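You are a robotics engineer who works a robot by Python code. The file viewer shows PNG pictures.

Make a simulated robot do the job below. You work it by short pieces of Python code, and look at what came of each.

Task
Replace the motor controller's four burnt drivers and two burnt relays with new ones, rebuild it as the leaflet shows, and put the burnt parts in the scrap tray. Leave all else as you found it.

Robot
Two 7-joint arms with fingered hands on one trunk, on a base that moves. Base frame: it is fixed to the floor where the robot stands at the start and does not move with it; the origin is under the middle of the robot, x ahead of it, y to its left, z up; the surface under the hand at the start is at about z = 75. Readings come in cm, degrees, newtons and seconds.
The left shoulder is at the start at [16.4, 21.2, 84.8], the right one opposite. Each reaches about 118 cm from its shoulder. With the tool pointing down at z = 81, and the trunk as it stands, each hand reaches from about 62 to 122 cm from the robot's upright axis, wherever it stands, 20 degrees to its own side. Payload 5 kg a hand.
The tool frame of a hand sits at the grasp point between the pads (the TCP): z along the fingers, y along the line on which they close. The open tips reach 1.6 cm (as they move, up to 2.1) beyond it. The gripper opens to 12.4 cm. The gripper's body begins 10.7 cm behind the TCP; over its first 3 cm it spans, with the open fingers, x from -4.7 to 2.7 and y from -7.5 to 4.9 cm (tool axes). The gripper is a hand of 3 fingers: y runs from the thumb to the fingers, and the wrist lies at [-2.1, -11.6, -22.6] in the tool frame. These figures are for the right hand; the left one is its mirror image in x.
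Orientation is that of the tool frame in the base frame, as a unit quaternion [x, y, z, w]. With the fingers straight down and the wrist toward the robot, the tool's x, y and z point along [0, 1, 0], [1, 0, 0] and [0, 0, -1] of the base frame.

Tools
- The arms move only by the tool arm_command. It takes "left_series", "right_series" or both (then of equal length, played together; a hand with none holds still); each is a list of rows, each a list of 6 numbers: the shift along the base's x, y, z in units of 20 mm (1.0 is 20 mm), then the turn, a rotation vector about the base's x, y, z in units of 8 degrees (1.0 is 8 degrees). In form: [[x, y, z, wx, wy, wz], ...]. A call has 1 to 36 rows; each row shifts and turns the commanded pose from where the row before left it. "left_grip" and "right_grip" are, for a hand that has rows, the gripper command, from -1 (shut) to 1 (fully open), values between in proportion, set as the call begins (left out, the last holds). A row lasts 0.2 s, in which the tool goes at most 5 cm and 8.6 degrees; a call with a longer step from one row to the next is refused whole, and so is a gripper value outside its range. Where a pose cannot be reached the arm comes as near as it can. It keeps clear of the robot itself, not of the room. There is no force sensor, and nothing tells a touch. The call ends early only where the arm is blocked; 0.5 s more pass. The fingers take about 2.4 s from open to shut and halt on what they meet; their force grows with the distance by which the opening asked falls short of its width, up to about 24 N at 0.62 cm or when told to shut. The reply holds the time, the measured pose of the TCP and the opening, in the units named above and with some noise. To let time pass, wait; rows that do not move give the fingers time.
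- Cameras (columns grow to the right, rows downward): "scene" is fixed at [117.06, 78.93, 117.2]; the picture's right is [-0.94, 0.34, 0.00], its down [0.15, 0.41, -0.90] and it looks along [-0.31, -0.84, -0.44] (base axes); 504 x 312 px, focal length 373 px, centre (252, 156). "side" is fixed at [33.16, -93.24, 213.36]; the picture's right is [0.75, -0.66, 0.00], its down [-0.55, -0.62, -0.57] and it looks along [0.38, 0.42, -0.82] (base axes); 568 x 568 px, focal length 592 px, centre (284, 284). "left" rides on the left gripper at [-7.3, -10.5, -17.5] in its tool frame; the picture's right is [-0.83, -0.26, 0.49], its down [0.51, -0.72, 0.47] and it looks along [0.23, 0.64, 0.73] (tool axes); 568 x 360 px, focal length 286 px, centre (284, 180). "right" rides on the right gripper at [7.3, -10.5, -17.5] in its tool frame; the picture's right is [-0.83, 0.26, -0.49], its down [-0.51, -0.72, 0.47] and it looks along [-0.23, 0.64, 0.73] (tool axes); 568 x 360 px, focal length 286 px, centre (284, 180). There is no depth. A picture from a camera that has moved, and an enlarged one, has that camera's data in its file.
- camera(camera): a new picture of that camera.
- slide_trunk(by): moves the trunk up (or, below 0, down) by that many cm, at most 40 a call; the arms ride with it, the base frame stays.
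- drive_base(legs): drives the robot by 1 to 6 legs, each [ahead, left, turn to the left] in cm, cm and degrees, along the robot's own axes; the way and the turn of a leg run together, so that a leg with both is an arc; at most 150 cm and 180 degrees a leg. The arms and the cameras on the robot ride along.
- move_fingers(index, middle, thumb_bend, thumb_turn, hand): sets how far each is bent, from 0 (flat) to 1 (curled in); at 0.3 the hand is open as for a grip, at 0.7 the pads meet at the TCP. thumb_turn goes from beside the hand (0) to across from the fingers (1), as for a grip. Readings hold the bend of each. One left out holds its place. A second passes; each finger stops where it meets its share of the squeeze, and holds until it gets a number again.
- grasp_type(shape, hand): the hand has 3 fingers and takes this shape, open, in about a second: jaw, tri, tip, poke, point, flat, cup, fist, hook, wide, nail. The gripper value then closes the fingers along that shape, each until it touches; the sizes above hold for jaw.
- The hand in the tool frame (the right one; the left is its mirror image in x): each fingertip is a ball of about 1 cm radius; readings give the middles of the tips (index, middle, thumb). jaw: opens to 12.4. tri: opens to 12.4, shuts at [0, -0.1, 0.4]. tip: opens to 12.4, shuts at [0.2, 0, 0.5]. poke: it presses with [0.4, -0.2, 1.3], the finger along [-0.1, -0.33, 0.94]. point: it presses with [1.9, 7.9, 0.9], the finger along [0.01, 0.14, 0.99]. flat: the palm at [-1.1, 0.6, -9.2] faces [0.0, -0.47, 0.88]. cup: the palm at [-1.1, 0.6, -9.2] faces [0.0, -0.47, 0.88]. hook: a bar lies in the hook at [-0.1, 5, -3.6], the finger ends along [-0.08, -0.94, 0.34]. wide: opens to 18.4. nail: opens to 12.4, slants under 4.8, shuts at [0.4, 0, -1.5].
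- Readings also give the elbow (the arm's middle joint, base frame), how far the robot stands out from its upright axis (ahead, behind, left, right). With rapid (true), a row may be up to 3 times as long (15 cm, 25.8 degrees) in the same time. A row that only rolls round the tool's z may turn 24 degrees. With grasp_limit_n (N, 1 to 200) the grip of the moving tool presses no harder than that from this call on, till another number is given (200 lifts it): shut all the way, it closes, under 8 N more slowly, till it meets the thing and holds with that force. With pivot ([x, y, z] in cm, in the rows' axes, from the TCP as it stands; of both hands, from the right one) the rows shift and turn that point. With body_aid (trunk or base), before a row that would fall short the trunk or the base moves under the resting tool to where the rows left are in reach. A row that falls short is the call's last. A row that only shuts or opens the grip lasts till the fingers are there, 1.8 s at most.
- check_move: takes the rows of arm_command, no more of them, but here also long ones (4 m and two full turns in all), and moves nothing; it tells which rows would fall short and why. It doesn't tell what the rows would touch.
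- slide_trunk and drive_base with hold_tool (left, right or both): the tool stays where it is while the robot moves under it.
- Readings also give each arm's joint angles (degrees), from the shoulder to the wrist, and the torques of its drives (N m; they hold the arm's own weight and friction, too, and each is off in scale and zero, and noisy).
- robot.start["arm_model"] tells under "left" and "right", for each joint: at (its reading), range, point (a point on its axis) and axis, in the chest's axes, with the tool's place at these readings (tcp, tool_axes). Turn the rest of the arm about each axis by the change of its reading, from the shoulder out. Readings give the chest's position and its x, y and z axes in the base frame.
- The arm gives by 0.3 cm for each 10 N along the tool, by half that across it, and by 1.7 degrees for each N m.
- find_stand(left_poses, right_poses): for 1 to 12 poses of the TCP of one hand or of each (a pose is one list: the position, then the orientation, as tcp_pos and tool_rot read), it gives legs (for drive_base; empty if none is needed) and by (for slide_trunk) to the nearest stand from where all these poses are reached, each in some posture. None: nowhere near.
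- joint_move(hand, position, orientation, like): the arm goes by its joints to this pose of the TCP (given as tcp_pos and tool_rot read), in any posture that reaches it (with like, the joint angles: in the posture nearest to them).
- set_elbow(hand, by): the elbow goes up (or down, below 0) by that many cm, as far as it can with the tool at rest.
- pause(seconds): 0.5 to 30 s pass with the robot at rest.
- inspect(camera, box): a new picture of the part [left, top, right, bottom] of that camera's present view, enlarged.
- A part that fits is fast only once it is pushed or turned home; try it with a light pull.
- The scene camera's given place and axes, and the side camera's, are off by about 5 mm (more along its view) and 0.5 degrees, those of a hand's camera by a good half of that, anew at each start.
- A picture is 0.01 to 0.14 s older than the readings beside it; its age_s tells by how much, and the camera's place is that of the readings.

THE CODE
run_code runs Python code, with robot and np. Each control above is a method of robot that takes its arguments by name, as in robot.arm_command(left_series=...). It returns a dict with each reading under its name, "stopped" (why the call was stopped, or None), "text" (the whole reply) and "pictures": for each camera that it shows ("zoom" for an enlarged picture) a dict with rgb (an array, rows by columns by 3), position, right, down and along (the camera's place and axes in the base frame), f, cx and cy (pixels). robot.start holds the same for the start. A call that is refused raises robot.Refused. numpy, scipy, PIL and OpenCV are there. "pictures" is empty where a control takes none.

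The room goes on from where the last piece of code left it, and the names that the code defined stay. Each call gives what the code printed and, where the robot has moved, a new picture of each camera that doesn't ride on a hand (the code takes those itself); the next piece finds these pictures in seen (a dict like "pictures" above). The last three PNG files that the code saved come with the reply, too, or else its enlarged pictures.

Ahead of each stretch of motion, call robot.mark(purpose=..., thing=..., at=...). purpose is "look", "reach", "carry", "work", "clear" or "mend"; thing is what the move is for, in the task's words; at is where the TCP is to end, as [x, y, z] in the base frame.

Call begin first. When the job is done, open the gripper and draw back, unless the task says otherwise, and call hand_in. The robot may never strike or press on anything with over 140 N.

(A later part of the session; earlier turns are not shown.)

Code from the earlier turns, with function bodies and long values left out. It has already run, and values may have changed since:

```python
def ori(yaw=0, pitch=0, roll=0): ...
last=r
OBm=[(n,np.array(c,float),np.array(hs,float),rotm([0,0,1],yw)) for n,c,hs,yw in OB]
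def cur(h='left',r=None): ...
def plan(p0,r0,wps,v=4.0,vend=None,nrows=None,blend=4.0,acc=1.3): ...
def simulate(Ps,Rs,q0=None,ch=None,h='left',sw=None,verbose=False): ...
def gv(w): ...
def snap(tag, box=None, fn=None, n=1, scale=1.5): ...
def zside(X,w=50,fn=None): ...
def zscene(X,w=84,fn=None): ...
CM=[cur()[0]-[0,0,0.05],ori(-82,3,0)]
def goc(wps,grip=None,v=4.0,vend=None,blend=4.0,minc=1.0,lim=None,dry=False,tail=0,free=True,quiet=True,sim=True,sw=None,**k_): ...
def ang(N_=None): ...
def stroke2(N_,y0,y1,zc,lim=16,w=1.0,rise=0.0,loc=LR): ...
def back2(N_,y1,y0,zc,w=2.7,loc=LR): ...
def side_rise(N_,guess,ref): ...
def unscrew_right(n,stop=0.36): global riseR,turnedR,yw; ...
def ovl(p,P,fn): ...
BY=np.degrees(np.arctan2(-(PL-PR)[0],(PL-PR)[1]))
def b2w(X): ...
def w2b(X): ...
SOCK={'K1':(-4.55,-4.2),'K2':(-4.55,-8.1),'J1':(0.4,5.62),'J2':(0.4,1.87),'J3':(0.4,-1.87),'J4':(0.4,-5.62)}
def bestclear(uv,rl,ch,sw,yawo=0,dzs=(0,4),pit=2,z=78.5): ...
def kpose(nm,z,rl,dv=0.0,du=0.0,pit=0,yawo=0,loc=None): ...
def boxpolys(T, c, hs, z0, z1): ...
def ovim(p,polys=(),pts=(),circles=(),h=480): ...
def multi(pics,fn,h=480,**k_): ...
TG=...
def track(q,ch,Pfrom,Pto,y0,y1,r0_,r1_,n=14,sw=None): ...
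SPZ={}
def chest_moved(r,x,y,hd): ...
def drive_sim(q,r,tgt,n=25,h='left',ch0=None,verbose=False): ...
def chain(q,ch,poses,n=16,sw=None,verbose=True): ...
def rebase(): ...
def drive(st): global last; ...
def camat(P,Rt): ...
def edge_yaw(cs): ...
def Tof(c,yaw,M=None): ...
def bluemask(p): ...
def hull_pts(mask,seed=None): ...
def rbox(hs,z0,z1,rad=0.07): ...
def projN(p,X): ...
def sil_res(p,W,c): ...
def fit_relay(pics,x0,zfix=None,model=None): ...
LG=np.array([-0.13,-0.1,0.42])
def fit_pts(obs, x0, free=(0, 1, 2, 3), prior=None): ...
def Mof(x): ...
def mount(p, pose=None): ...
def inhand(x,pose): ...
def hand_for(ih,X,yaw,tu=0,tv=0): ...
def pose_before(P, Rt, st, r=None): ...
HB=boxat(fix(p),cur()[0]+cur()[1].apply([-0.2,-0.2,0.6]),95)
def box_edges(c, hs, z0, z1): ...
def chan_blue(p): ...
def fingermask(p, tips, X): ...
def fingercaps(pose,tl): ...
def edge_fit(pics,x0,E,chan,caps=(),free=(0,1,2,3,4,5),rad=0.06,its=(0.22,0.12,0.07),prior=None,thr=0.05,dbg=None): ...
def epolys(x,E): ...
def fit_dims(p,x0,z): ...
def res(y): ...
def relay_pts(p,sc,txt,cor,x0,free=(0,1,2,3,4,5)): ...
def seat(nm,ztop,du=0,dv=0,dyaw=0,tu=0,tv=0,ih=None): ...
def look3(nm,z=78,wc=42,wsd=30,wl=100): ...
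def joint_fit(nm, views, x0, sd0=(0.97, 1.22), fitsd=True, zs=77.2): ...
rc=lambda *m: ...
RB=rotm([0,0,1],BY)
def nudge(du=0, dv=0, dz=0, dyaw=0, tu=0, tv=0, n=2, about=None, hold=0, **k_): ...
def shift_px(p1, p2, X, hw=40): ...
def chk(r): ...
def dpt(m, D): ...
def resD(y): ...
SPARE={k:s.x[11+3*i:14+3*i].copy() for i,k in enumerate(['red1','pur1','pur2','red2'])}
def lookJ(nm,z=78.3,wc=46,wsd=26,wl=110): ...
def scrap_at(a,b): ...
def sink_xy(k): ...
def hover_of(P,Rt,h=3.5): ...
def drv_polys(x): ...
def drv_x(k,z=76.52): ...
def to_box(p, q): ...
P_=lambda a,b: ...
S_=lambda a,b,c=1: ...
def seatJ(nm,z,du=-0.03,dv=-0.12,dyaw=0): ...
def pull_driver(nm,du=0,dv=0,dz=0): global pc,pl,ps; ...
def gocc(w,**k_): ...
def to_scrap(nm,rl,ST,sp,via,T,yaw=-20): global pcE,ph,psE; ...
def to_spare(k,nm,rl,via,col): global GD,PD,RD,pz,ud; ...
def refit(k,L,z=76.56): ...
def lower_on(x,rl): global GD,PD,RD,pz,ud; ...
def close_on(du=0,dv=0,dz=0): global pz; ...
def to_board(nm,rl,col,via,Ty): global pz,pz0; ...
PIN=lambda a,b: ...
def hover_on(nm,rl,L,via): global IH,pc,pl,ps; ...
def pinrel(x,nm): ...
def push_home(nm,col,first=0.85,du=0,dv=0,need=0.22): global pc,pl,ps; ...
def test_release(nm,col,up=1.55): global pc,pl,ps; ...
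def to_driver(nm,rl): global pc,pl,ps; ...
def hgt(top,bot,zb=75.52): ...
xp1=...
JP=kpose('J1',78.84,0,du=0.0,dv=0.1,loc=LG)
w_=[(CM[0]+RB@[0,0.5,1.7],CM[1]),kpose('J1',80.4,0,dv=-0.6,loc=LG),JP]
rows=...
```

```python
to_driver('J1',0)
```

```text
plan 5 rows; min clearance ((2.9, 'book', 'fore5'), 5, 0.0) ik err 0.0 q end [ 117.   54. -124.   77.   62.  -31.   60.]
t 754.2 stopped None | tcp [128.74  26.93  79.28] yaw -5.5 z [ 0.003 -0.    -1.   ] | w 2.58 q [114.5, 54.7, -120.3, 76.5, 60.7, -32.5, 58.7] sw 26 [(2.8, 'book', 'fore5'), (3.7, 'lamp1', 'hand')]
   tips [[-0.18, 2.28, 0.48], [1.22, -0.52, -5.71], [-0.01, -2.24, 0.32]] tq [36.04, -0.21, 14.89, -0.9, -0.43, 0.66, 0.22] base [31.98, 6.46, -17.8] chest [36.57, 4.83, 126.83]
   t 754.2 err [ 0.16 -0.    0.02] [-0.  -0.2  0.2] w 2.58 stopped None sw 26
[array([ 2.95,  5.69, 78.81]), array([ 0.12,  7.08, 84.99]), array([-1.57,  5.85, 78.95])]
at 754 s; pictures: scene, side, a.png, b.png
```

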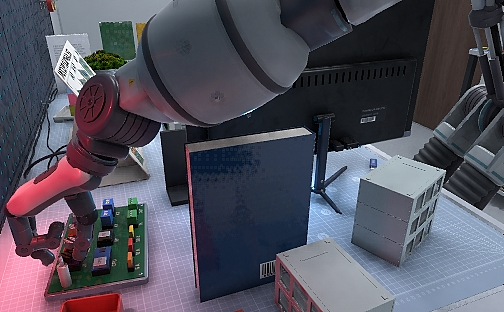

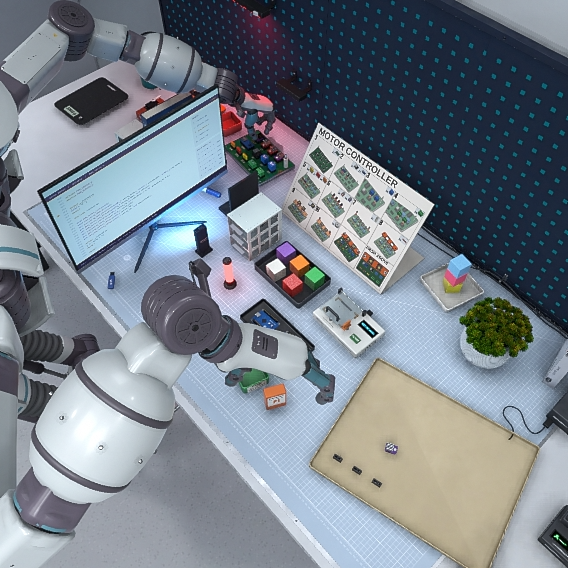

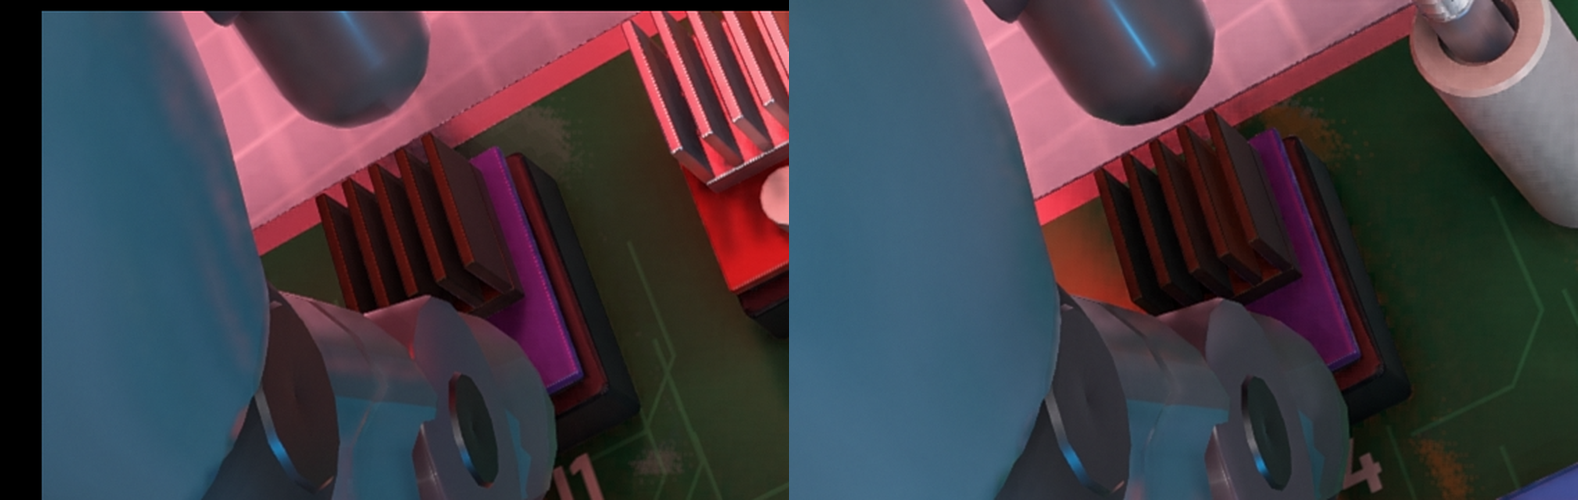

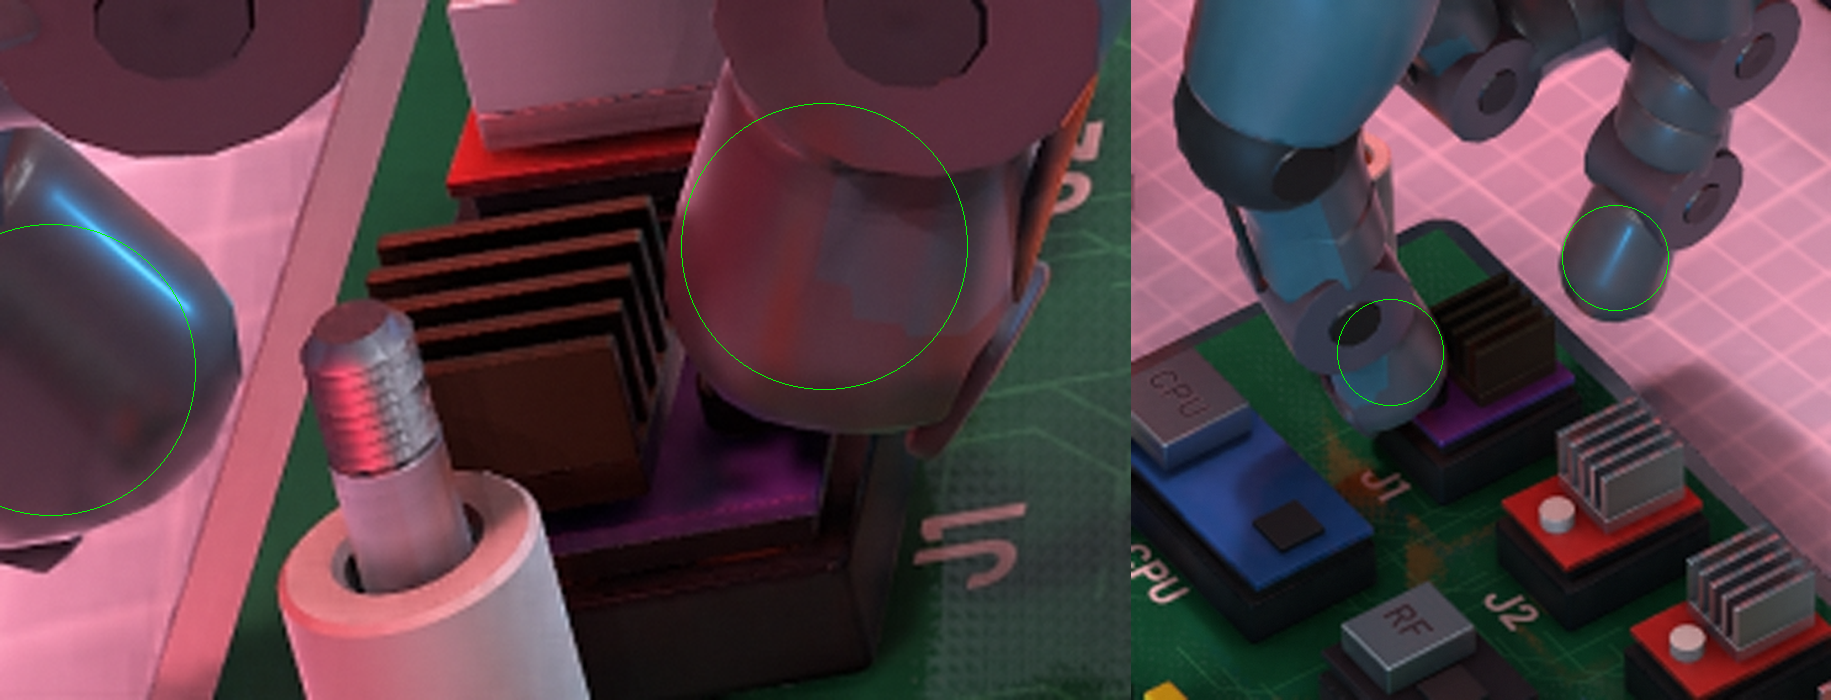

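```python
pull_driver('J1',-0.24,-0.05,-0.03)
```

```text
t 755.9 err [ 0.13  0.15 -0.04] [-0.  -0.1  0.2] w 1.27 stopped None sw 25
[array([ 1.98,  5.61, 78.72]), array([-0.08,  7.18, 85.74]), array([-1.19,  5.9 , 78.91])]
   t 757.3 err [0.08 0.   0.  ] [-0.1 -0.   0.1] w 1.18 stopped None sw 25
[-0.05 -0.15  1.19] [ 2.7  0.3 -2.2] [[-0.28, 1.42, 0.44], [1.18, -0.31, -7.15], [-0.06, -1.62, 0.29]]
board (array([0., 0.]), 0.99) (array([0., 0.]), 1.0)
at 757 s; pictures: scene, side, a.png, b.png
```

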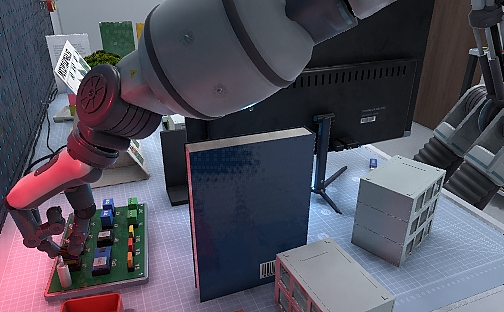

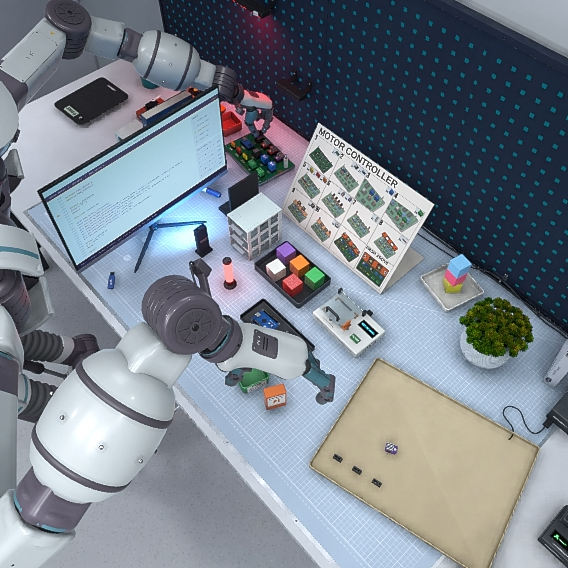

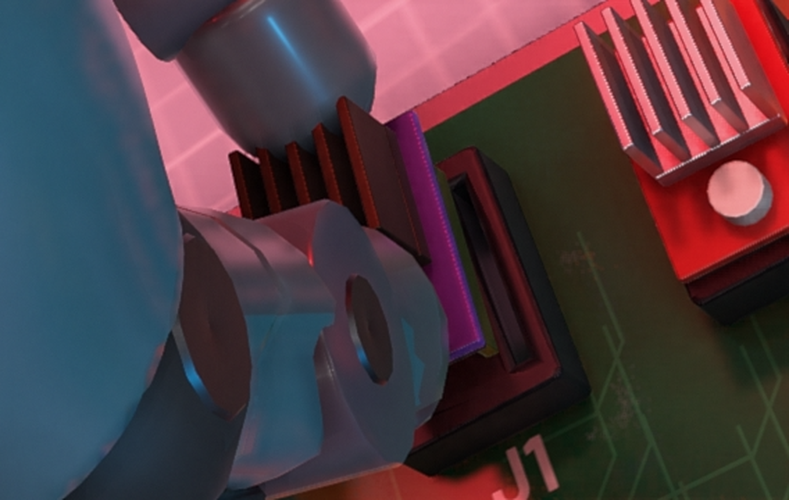

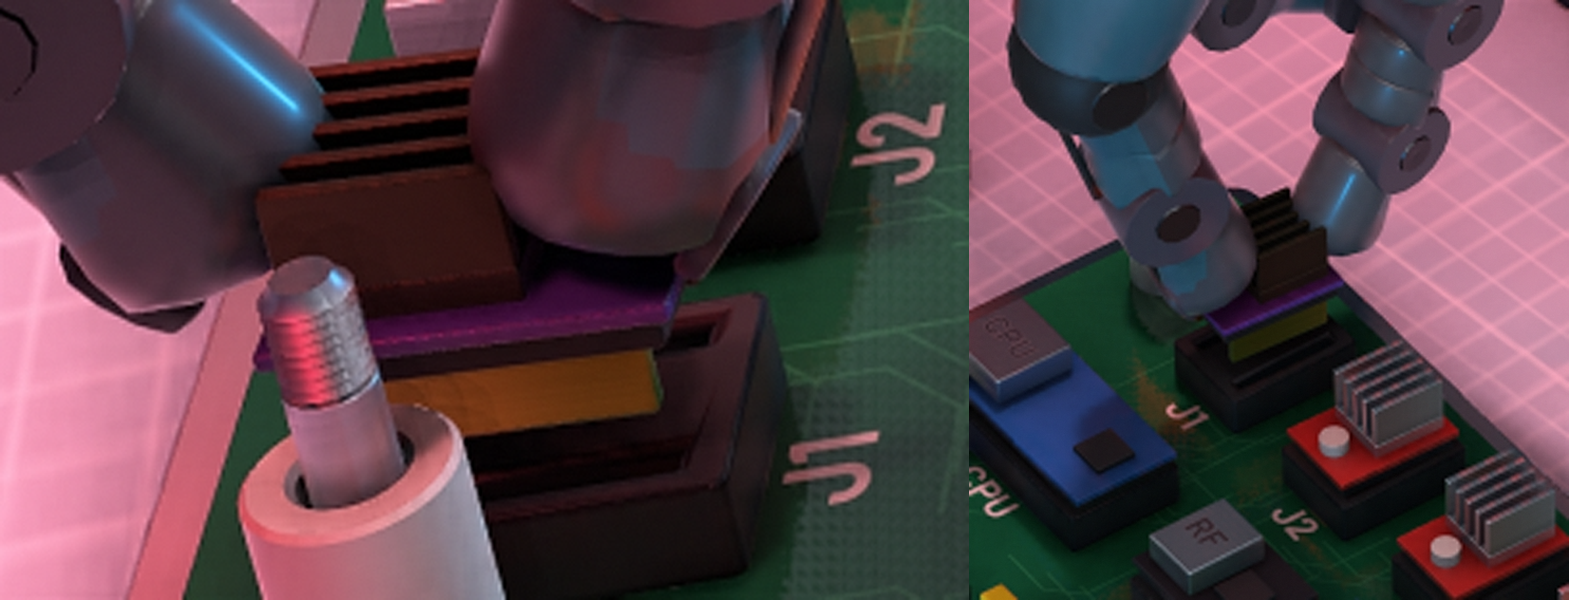

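```python
sp=scrap_at(1.05,-2.6);SP=np.array([*sp,77.95]);ST=(29,-69,-10)
robot.mark(purpose='carry',thing='burnt driver J1 to the scrap tray',at=list(map(float,SP.round(1))))
w_=[(CM[0]+[-0.9,-0.1,3.6],CM[1]),(np.array([125.6,26.3,88.5]),CM[1]),(np.array([124.2,26,100]),CM[1]),(np.array([122.8,25.5,114]),ori(BY,0,0))]
r=gocc(w_,blend=5,grip=gv(0.3),lim=10)
pcE=zscene(b2w([0,SOCK['J1'][1],77.5]),w=46);psE=zside(b2w([0,SOCK['J1'][1],77.5]),w=26);ph=snap('J1held',HB)
ds=drive_sim(np.array(r['left_joint angles']),r,ST);print(ds)
assert ds[0][0]>3
r=chk(drive(ST))
pt=zside(np.array([65.6,-10.9,76]),w=90)
multi([ph,pt],'a.png',h=640,circles=[(np.array([*sp,76.0]),1.2),(np.array([*scrap_at(-6.7,2.3),76.0]),1.2)]);multi([pcE,psE],'b.png',h=600)
```

```text
plan 12 rows; min clearance ((2.0, 'lamp1', 'hand'), 2, 0.0) ik err 0.0 q end [ 142.   65. -112.   95.   75.  -63.   46.]
t 760.1 stopped None | tcp [122.75  25.5  114.12] yaw -5.5 z [-0.003  0.003 -1.   ] | w 1.15 q [143.5, 64.5, -113.6, 94.5, 76.1, -63.4, 45.8] sw 7 [(8.1, 'lamp2', 'hand'), (9.9, 'monitor', 'upper')]
   tips [[-0.28, 1.42, 0.44], [1.18, -0.31, -7.15], [-0.02, -1.7, 0.29]] tq [30.94, -13.8, 17.57, -2.21, -0.64, 0.76, 0.13] base [31.98, 6.46, -17.8] chest [36.73, 4.67, 126.43]
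   t 760.1 err [-0.05  0.    0.12] [0.2 0.2 0.2] w 1.15 stopped None sw 7
[(4.6, 'leaf1', 'part', np.float64(0.46)), (4.6, 'leaf1', 'part', np.float64(0.5)), (4.6, 'leaf1', 'part', np.float64(0.54))]
sim [(4.6, 'leaf1', 'part', np.float64(0.46))]
t 767.4 stopped None | tcp [116.35 -37.59 113.96] yaw 2.1 z [-0.004  0.001 -1.   ] | w 1.15 q [143.5, 64.5, -113.6, 94.5, 76.1, -63.4, 45.8] sw 7 [(12.8, 'leaf1', 'hand'), (18.5, 'wall', 'hand')]
   tips [[-0.28, 1.42, 0.44], [1.18, -0.31, -7.15], [-0.02, -1.7, 0.29]] tq [30.98, -15.04, 17.11, -2.23, -0.68, 0.64, 0.12] base [29.03, -68.77, -10.1] chest [33.64, -69.57, 126.49]
at 767 s; pictures: scene, side, a.png, b.png
```

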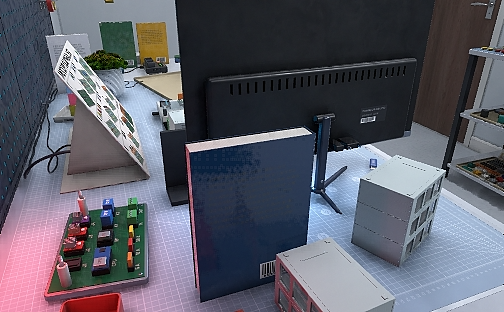

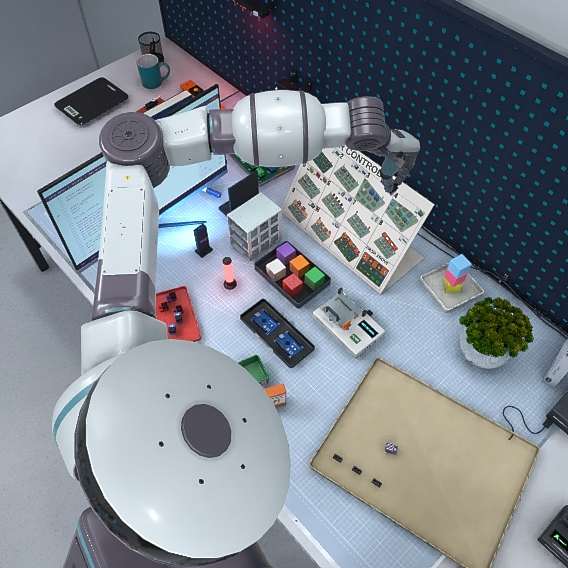

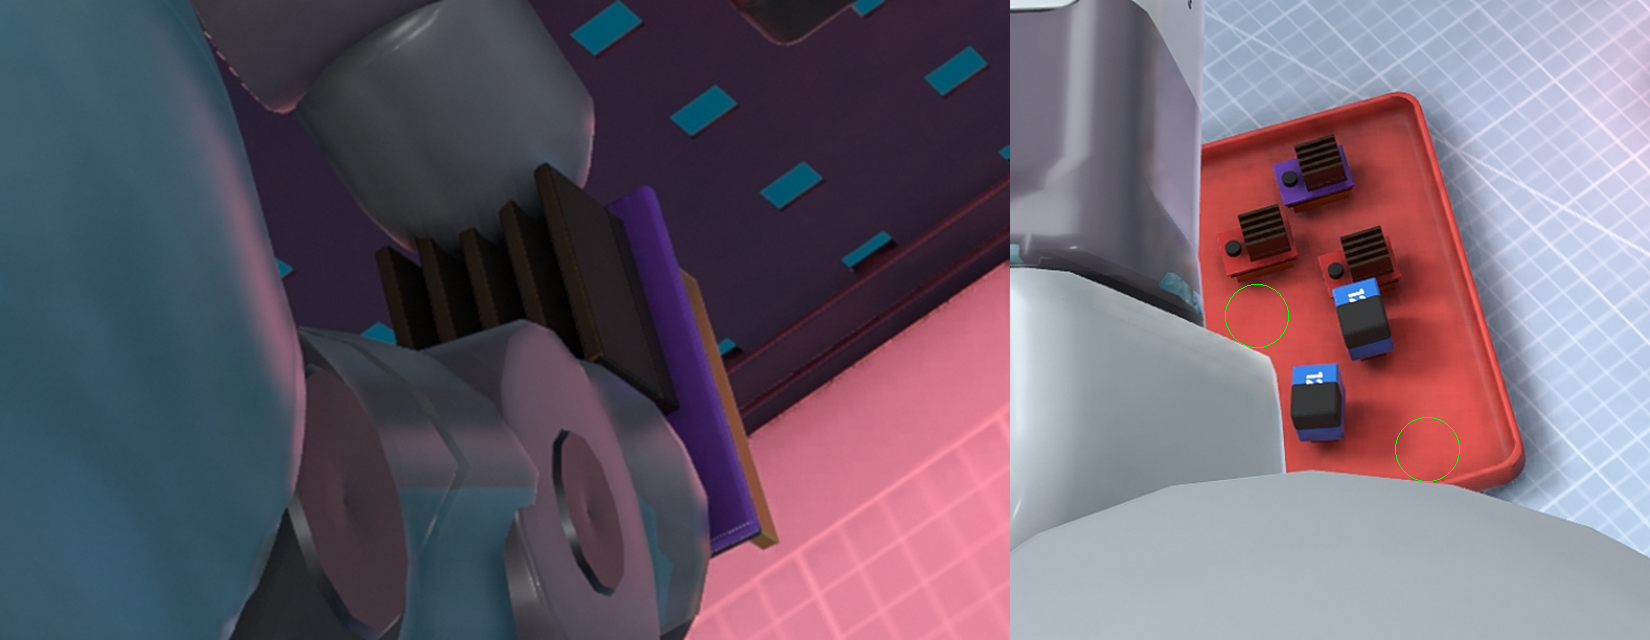

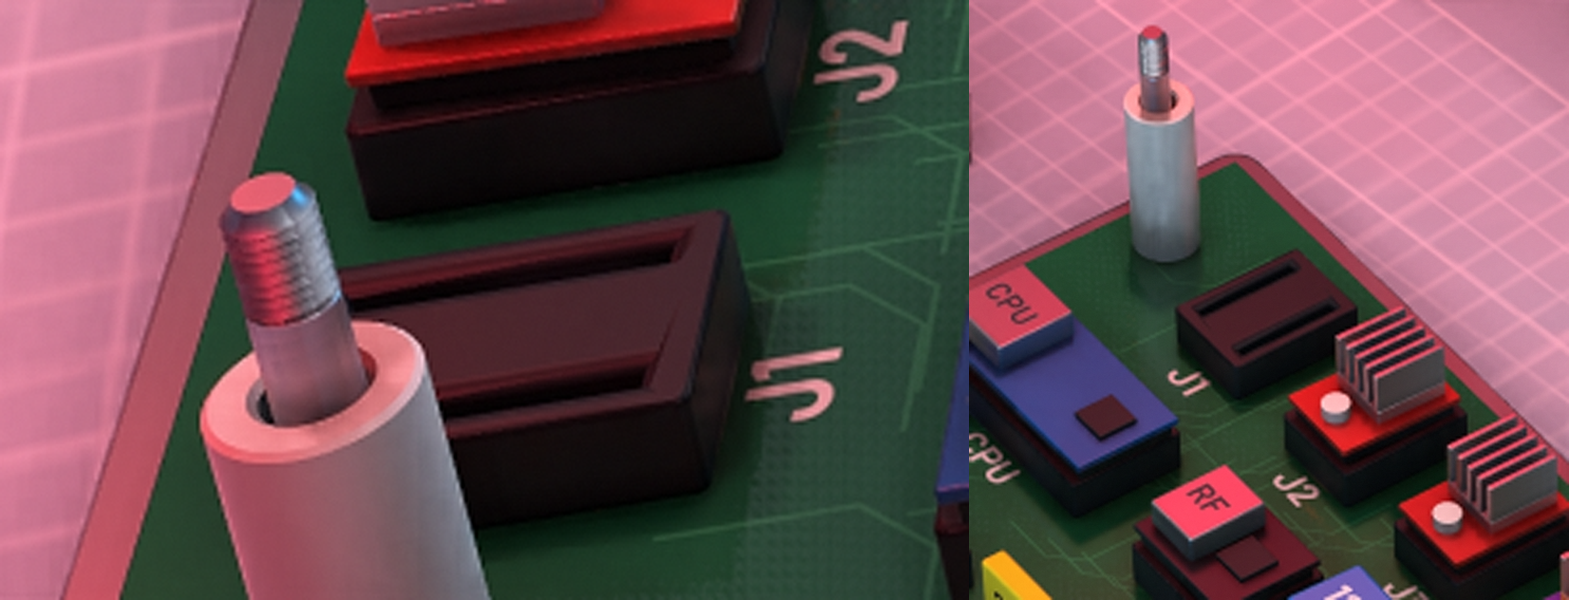

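```python
sp=scrap_at(-6.45,2.1);SP=np.array([*sp,77.95])
robot.mark(purpose='carry',thing='burnt driver J1 to the scrap tray',at=list(map(float,SP.round(1))))
Rs_=ori(-20,0,0)
r=gocc([(np.array([90,-28,104.]),ori(-11,0,0)),(SP+[1,-1.2,11],Rs_),(SP,Rs_)],blend=9,vend=0.4)
pt=zside(np.array([*sp,76.5]),w=50);pz=snap('scr',HB)
multi([pz,pt],'a.png',h=640)
```

```text
plan 21 rows; min clearance ((7.7, 'desk', 'hand'), 21, 0.0) ik err 0.0 q end [ 137.  143. -131.  127.   75.  -45.  -25.]
t 772.0 stopped None | tcp [ 64.91 -17.44  78.02] yaw -20.0 z [-0.002  0.003 -1.   ] | w 1.14 q [118.5, 131.9, -128.6, 126.6, 75.9, -26.7, -16.8] sw 19 [(7.7, 'desk', 'hand'), (11.1, 'stick', 'hand')]
   tips [[-0.28, 1.42, 0.44], [1.18, -0.31, -7.15], [-0.17, -1.65, 0.3]] tq [-11.69, -1.66, 11.96, 6.32, 0.15, 0.45, 0.28] base [29.03, -68.78, -10.1] chest [33.58, -69.46, 126.69]
   t 772.0 err [-0.06  0.21  0.07] [0.2 0.1 0. ] w 1.14 stopped None sw 19
at 772 s; pictures: scene, side, a.png
```

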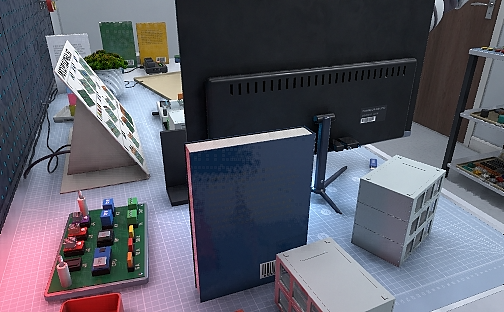

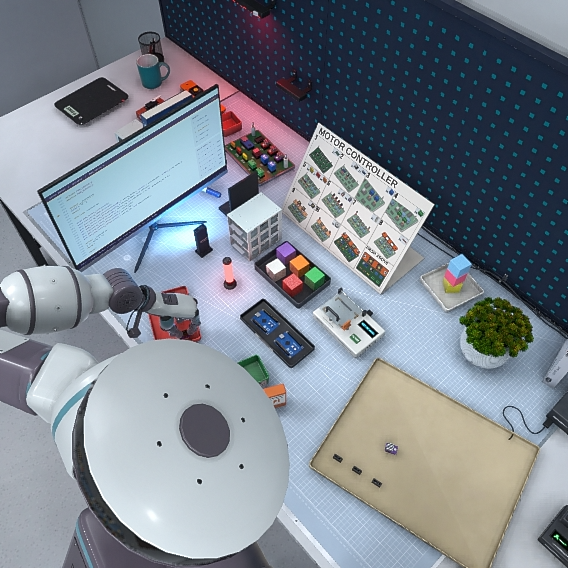

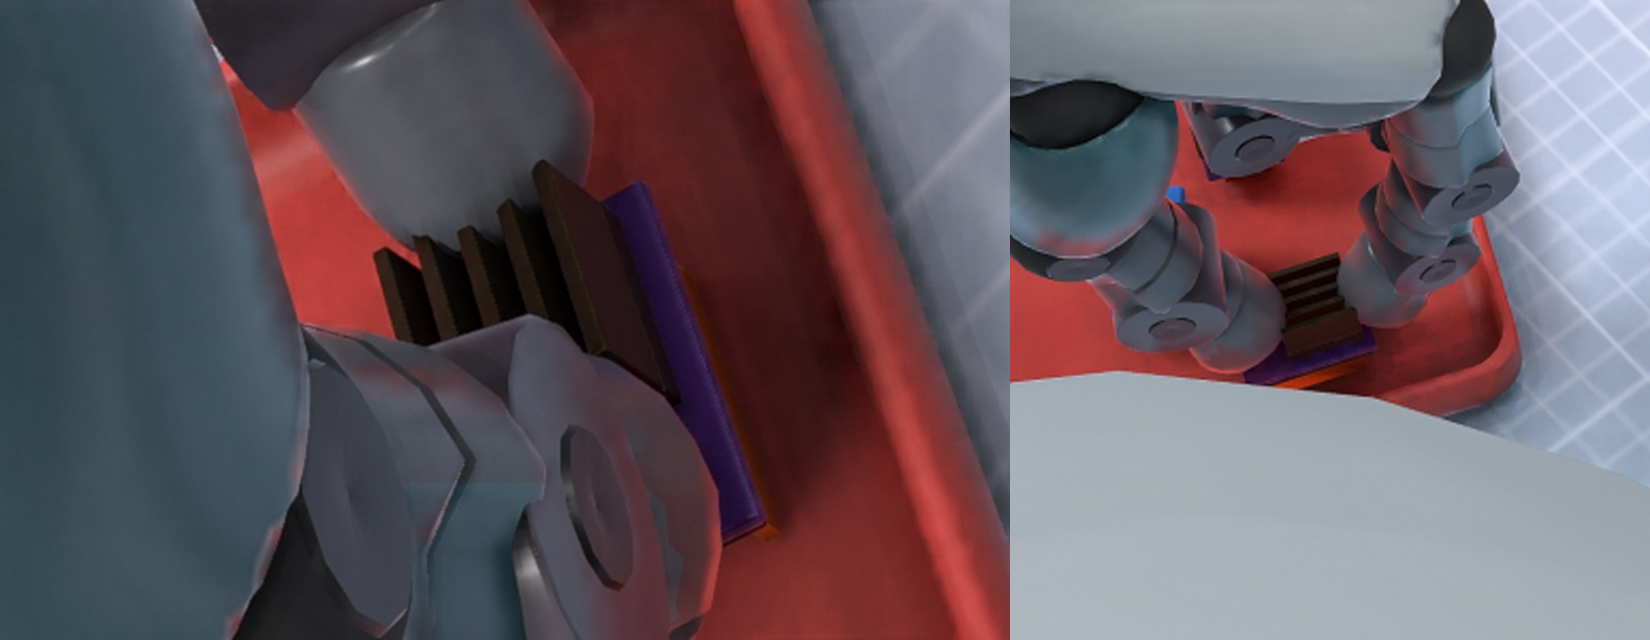

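```python
print(SPARE['pur1'],xp1,'pur1' in SPZ,TG.get('pur1'))
to_spare('pur1','J1',0,[((76,-38,90),-100),((80,-64,88),-200)],'purple')
```

```text
[  82.845  -74.876 -240.118] [  83.126  -74.959   76.58  -240.033    0.       0.   ] True ([83.2, -74.4, 77.6], 117, 0)
   t 773.5 err [-0.02  0.05  0.1 ] [-0.2  0.1  0. ] w 2.6 stopped None sw 19
moved? (array([0., 0.]), 0.99)
plan 33 rows; min clearance ((9.1, 'desk', 'hand'), 1, 0.0) ik err 0.0 q end [ 115.   16. -116.   98.  104.  -96. -150.]
t 780.5 stopped None | tcp [ 84.56 -75.62  81.65] yaw 119.8 z [-0.001  0.004 -1.   ] | w 2.55 q [113.8, 16.8, -114.3, 98.3, 103.6, -97.8, -149.9] sw 16 [(11.3, 'desk', 'hand'), (14.1, 'plant', 'cam')]
   tips [[-0.2, 2.18, 0.51], [1.31, -0.36, -5.64], [0.06, -2.32, 0.35]] tq [38.27, -2.31, 14.14, 1.72, 0.53, -1.08, 0.2] base [29.03, -68.78, -10.1] chest [33.69, -69.53, 126.45]
   t 780.5 err [ 0.11 -0.    0.03] [ 0.2  0.1 -0.1] w 2.55 stopped None sw 16
at 781 s; pictures: scene, side, l.png, a.png
```

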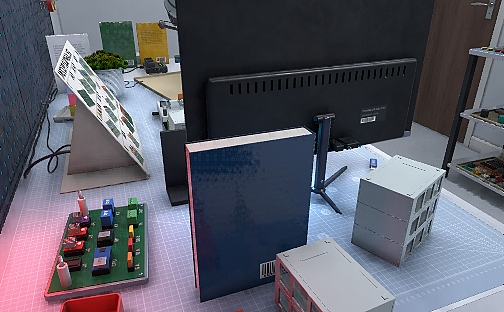

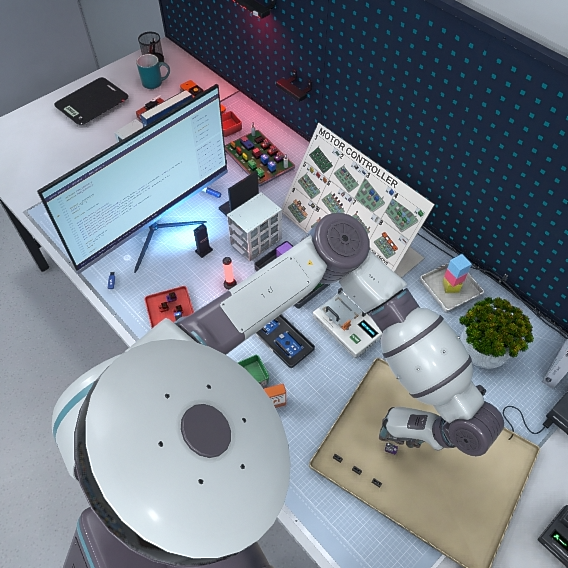

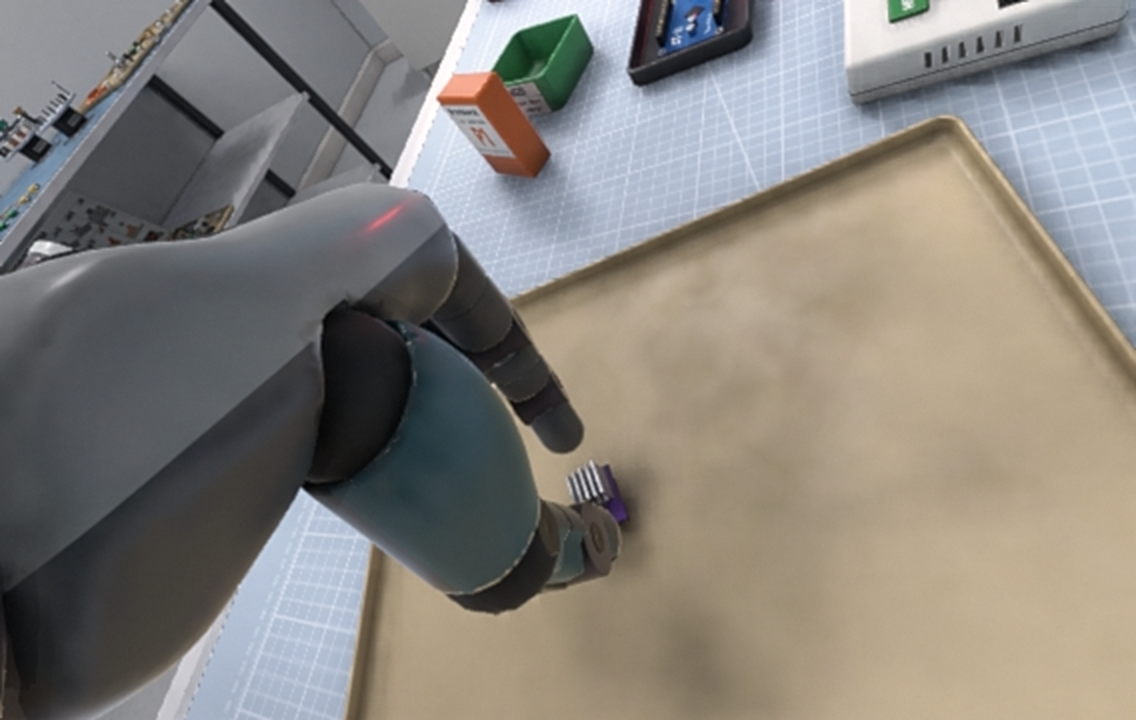

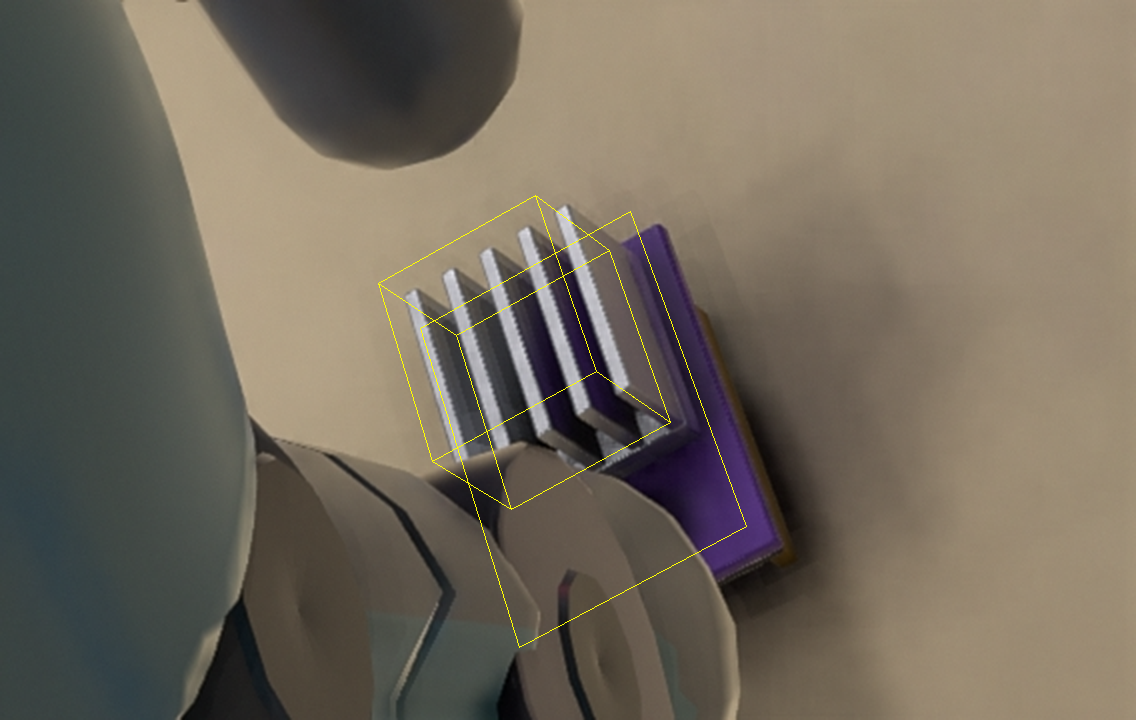

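```python
L=[(S_(1,1),(405,295)),(S_(1,-1),(567,205)),(S_(-1,-1),(628,386)),(P_(1,-1),(660,224)),(P_(-1,-1),(779,542))]
x=refit('pur1',L)
assert np.linalg.norm(x[:2]-xp1[:2])<0.5
lower_on(x,0)
```

```text
[  83.34  -75.03   76.56 -240.24    0.      0.  ] [ 2.  0. -1.  1. -0. -0.  0. -1. -0.  0.]
plan 4 rows; min clearance ((7.8, 'desk', 'hand'), 4, 0.0) ik err 0.0 q end [ 111.   17. -116.   99.  101.  -95. -149.]
   t 781.6 err [-0.18  0.03 -0.03] [0.1 0.  0.3] w 2.55 stopped None sw 16
[[ 81.88 -72.64  77.56]
 [ 81.85 -75.61  83.71]
 [ 83.91 -76.67  77.72]]
at 782 s; pictures: scene, side, a.png
```

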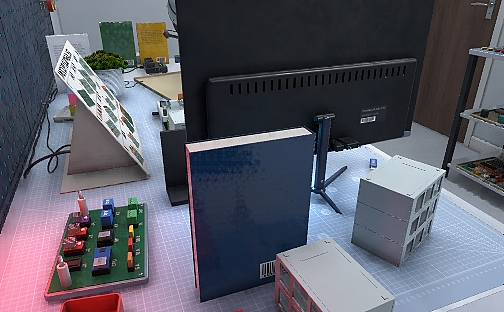

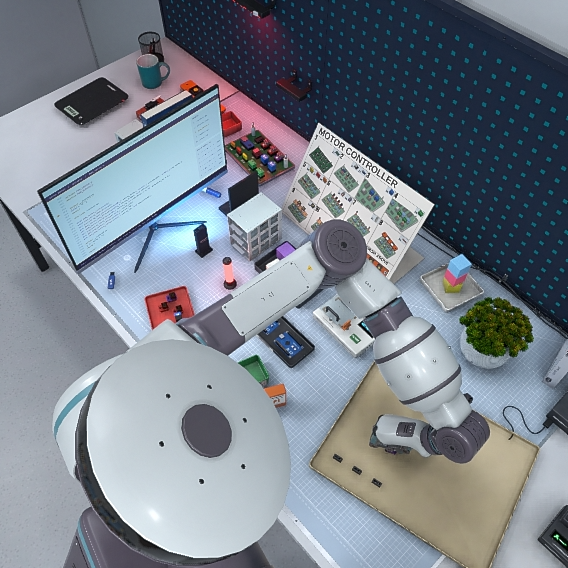

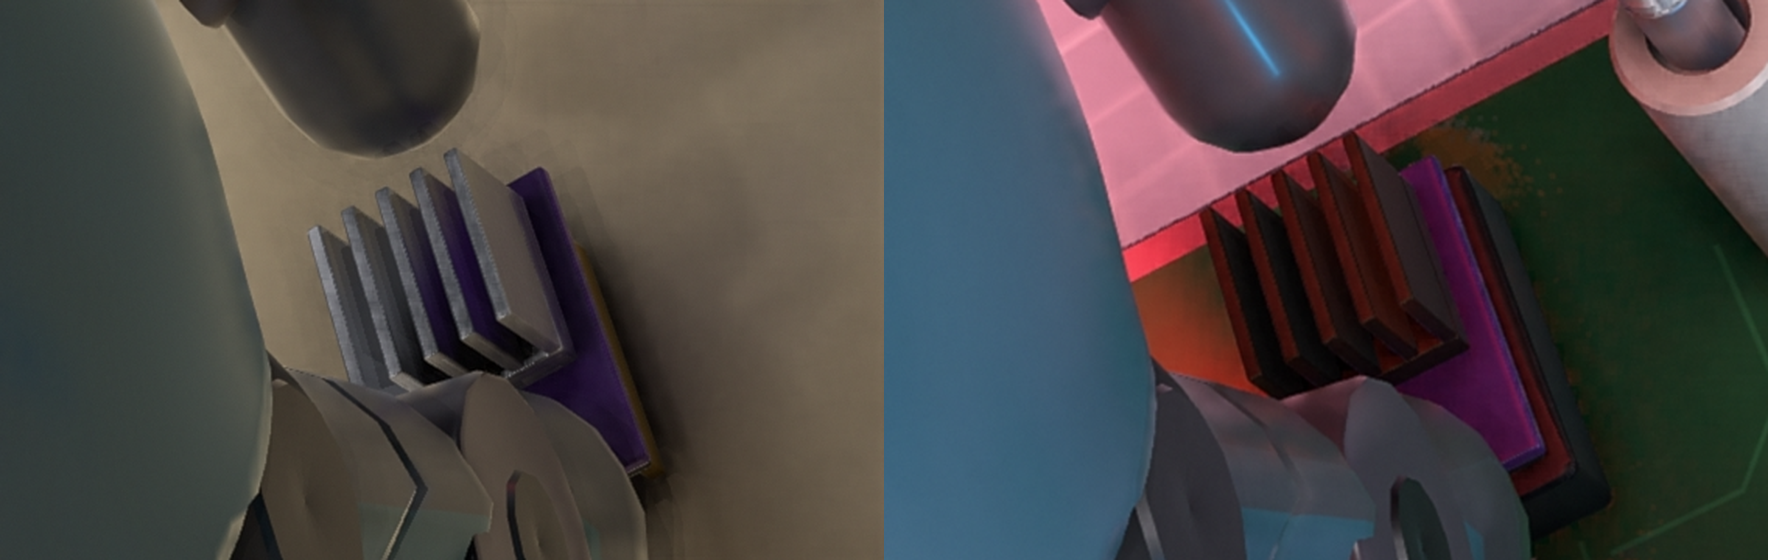

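```python
pz=close_on(-0.05,0.11,0.0)
print(last['left_fingertips'])
multi([pz],'a.png',h=600)
```

```text
t 783.3 stopped None | tcp [ 82.79 -74.64  78.12] yaw 120.0 z [-0.001  0.002 -1.   ] | w 1.35 q [111.8, 17.1, -116.1, 99.3, 101.3, -95.4, -148.7] sw 16 [(7.7, 'desk', 'hand'), (14.0, 'plant', 'cam')]
   tips [[-0.32, 1.35, 0.49], [1.33, -0.39, -6.74], [-0.05, -1.86, 0.33]] tq [38.73, -1.15, 14.98, 2.79, 0.59, -1.25, 0.08] base [29.03, -68.78, -10.1] chest [33.66, -69.62, 126.22]
   t 783.3 err [-0.06  0.11  0.03] [0.1 0.  0.2] w 1.35 stopped None sw 16
[[-0.32, 1.35, 0.49], [1.33, -0.39, -6.74], [-0.05, -1.86, 0.33]]
at 783 s; pictures: scene, side, a.png
```

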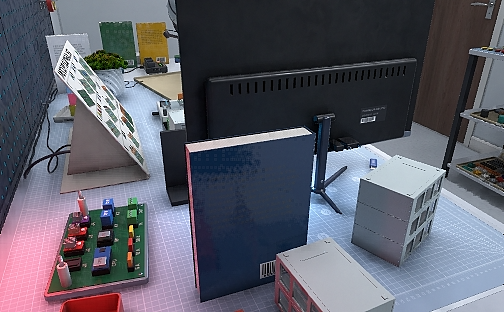

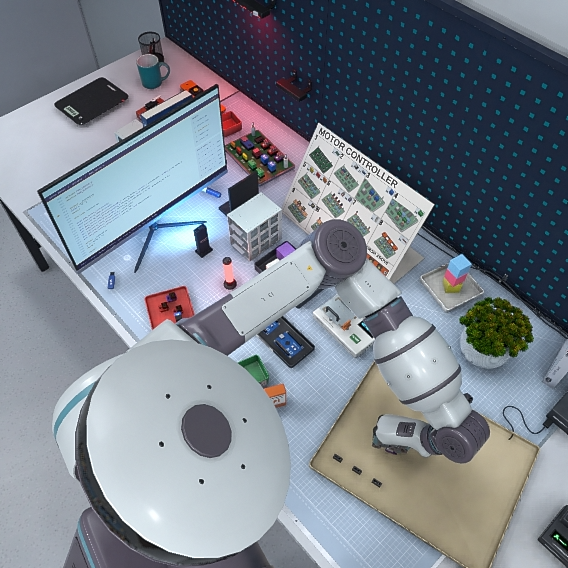

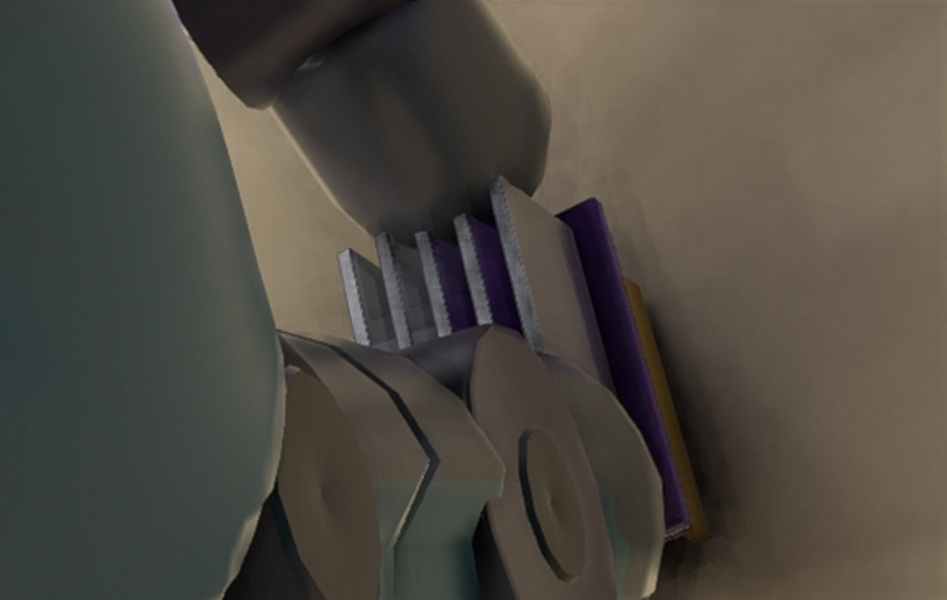

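```python
L=[(S_(1,1),(338,254)),(S_(1,-1),(501,176)),(P_(1,-1),(597,197)),(P_(-1,-1),(690,518)),(PIN(-1,-1),(710,537)),(PIN(1,-1),(638,284))]
xa,e=fit_pts([(mount(pz),600/360,L)],x,free=range(6));xb,e2=fit_pts([(mount(pz),600/360,L)],x,free=(0,1,3,4,5))
print(xa,e,xb,e2,inhand(xb,cur())[0])
```

```text
[  83.172  -75.162   76.622 -243.338    0.809    0.464] [ 2. -0. -1. -0. -1. -2. -0.  1.  1. -0. -1.  1.] [  83.136  -75.143   76.56  -243.384    0.744    0.43 ] [ 3. -0. -1.  0. -1. -1. -1.  1.  1. -1. -1.  1.] [-0.047 -0.612  1.559]
at 783 s; pictures: none, as the robot has not moved
```

```python
to_board('J1',0,'purple',[((88,-66,97),-160),((104,-53,109),-70)],25.5)
```

```text
plan 35 rows; min clearance ((9.2, 'desk', 'hand'), 1, 0.0) ik err 0.0 q end [ 152.   62. -125.   93.   80.  -58.   46.]
t 790.9 stopped None | tcp [116.87 -36.86 114.1 ] yaw 2.1 z [ 0.003  0.    -1.   ] | w 1.34 q [144.7, 64.0, -116.4, 93.4, 76.9, -61.4, 45.4] sw 9 [(12.8, 'leaf1', 'hand'), (17.8, 'wall', 'hand')]
   tips [[-0.32, 1.35, 0.49], [1.31, -0.28, -7.08], [-0.03, -1.74, 0.34]] tq [32.86, -14.84, 16.87, -3.12, -0.54, 0.76, 0.08] base [29.03, -68.78, -10.1] chest [33.64, -69.48, 126.78]
   t 790.9 err [-0.11  0.03  0.1 ] [ 0.  -0.2 -0.1] w 1.34 stopped None sw 9
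sim [(4.6, 'leaf1', 'part', np.float64(0.29))]
t 797.8 stopped None | tcp [123.21  26.09 114.04] yaw -5.8 z [ 0.003  0.003 -1.   ] | w 1.34 q [144.7, 64.0, -116.4, 93.4, 76.8, -61.4, 45.3] sw 9 [(7.5, 'lamp2', 'hand'), (10.7, 'monitor', 'upper')]
   tips [[-0.32, 1.35, 0.49], [1.31, -0.28, -7.08], [-0.03, -1.74, 0.34]] tq [31.85, -15.21, 18.04, -2.67, -0.55, 0.75, 0.15] base [31.64, 6.81, -17.9] chest [36.15, 5.34, 126.74]
at 798 s; pictures: scene, side, a.png
```

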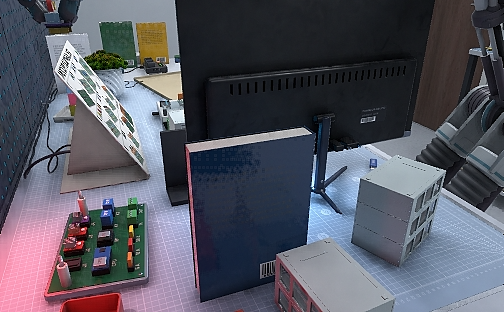

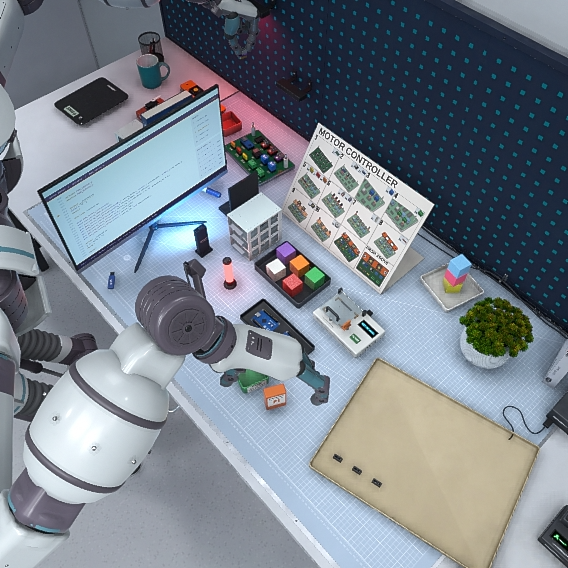

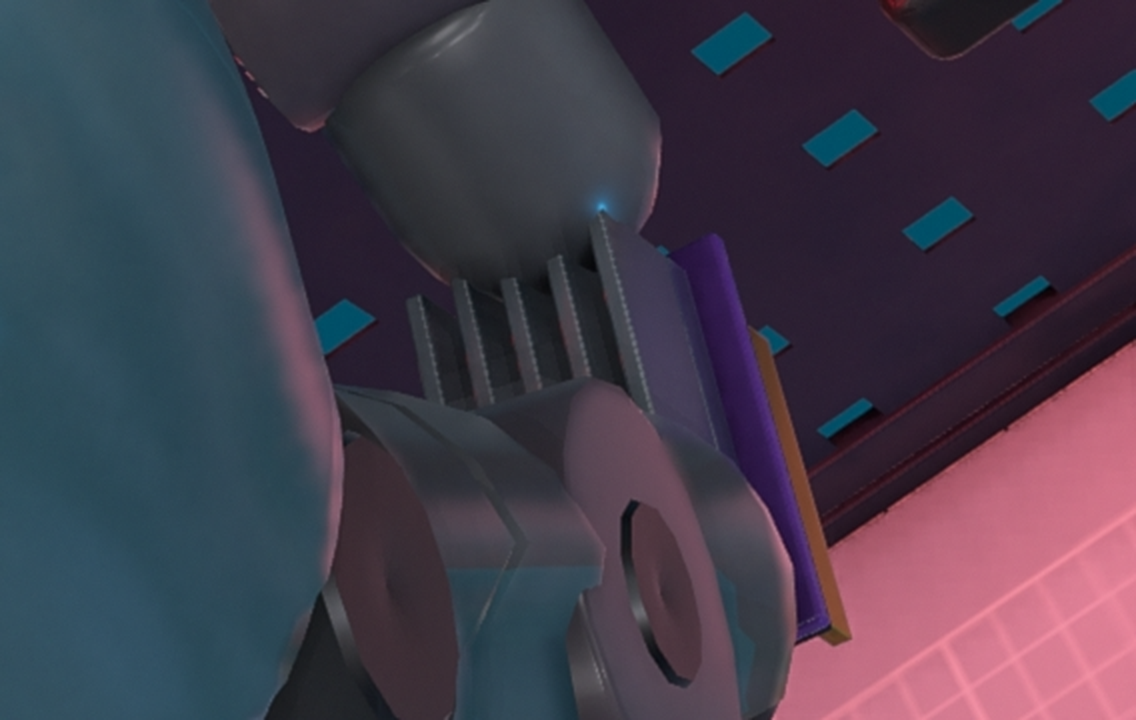

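```python
L=[(S_(1,1),(406,301)),(S_(1,-1),(602,210)),(P_(1,-1),(717,234)),(P_(-1,-1),(827,617)),(PIN(-1,-1),(852,638)),(PIN(1,-1),(765,338))]
tp,Rt=cur();x0=list(tp+Rt.apply([-0.12,-0.4,1.5]))+[BY-3,0,0]
xa,e=fit_pts([(mount(pz),2,L)],x0,free=range(6));xb,e2=fit_pts([(mount(pz),2,L)],x0,free=(0,1,3,4,5))
print(xa,xb,e,e2)
IH=inhand((xa+xb)/2,cur());H=seatJ('J1',78.85,du=-0.05,dv=-0.02);print(H[0],(H[1]*ori(BY,0,0).inv()).as_rotvec(degrees=True))
via=[(124.2,26.1,100),(125.7,26.4,88.5)]
w_=[(np.array(v,float),H[1]) for v in via]+[(H[0]+[-0.2,0,3],H[1]),H]
rows,Ps,Rs=plan(CM[0],CM[1],w_,v=4.0,vend=0.4,blend=5)
print(simulate(Ps,Rs))
```

```text
[122.645  26.111 112.44   -9.252   0.93    0.312] [122.588  26.082 112.539  -9.178   1.033   0.366] [ 3.  0. -1. -1. -2. -2. -0.  1.  0.  0. -0.  1.] [ 2. -0. -2. -2. -2. -2.  0.  2.  1.  1. -0.  1.]
[128.589  26.797  80.402] [-0.858 -0.375  3.376]
(array([ 116.935,   54.377, -122.586,   77.513,   59.557,  -33.857,   64.402]), ((1.6, 'lamp1', 'hand'), 9, 0.0), 0.0)
at 798 s; pictures: none, as the robot has not moved
```

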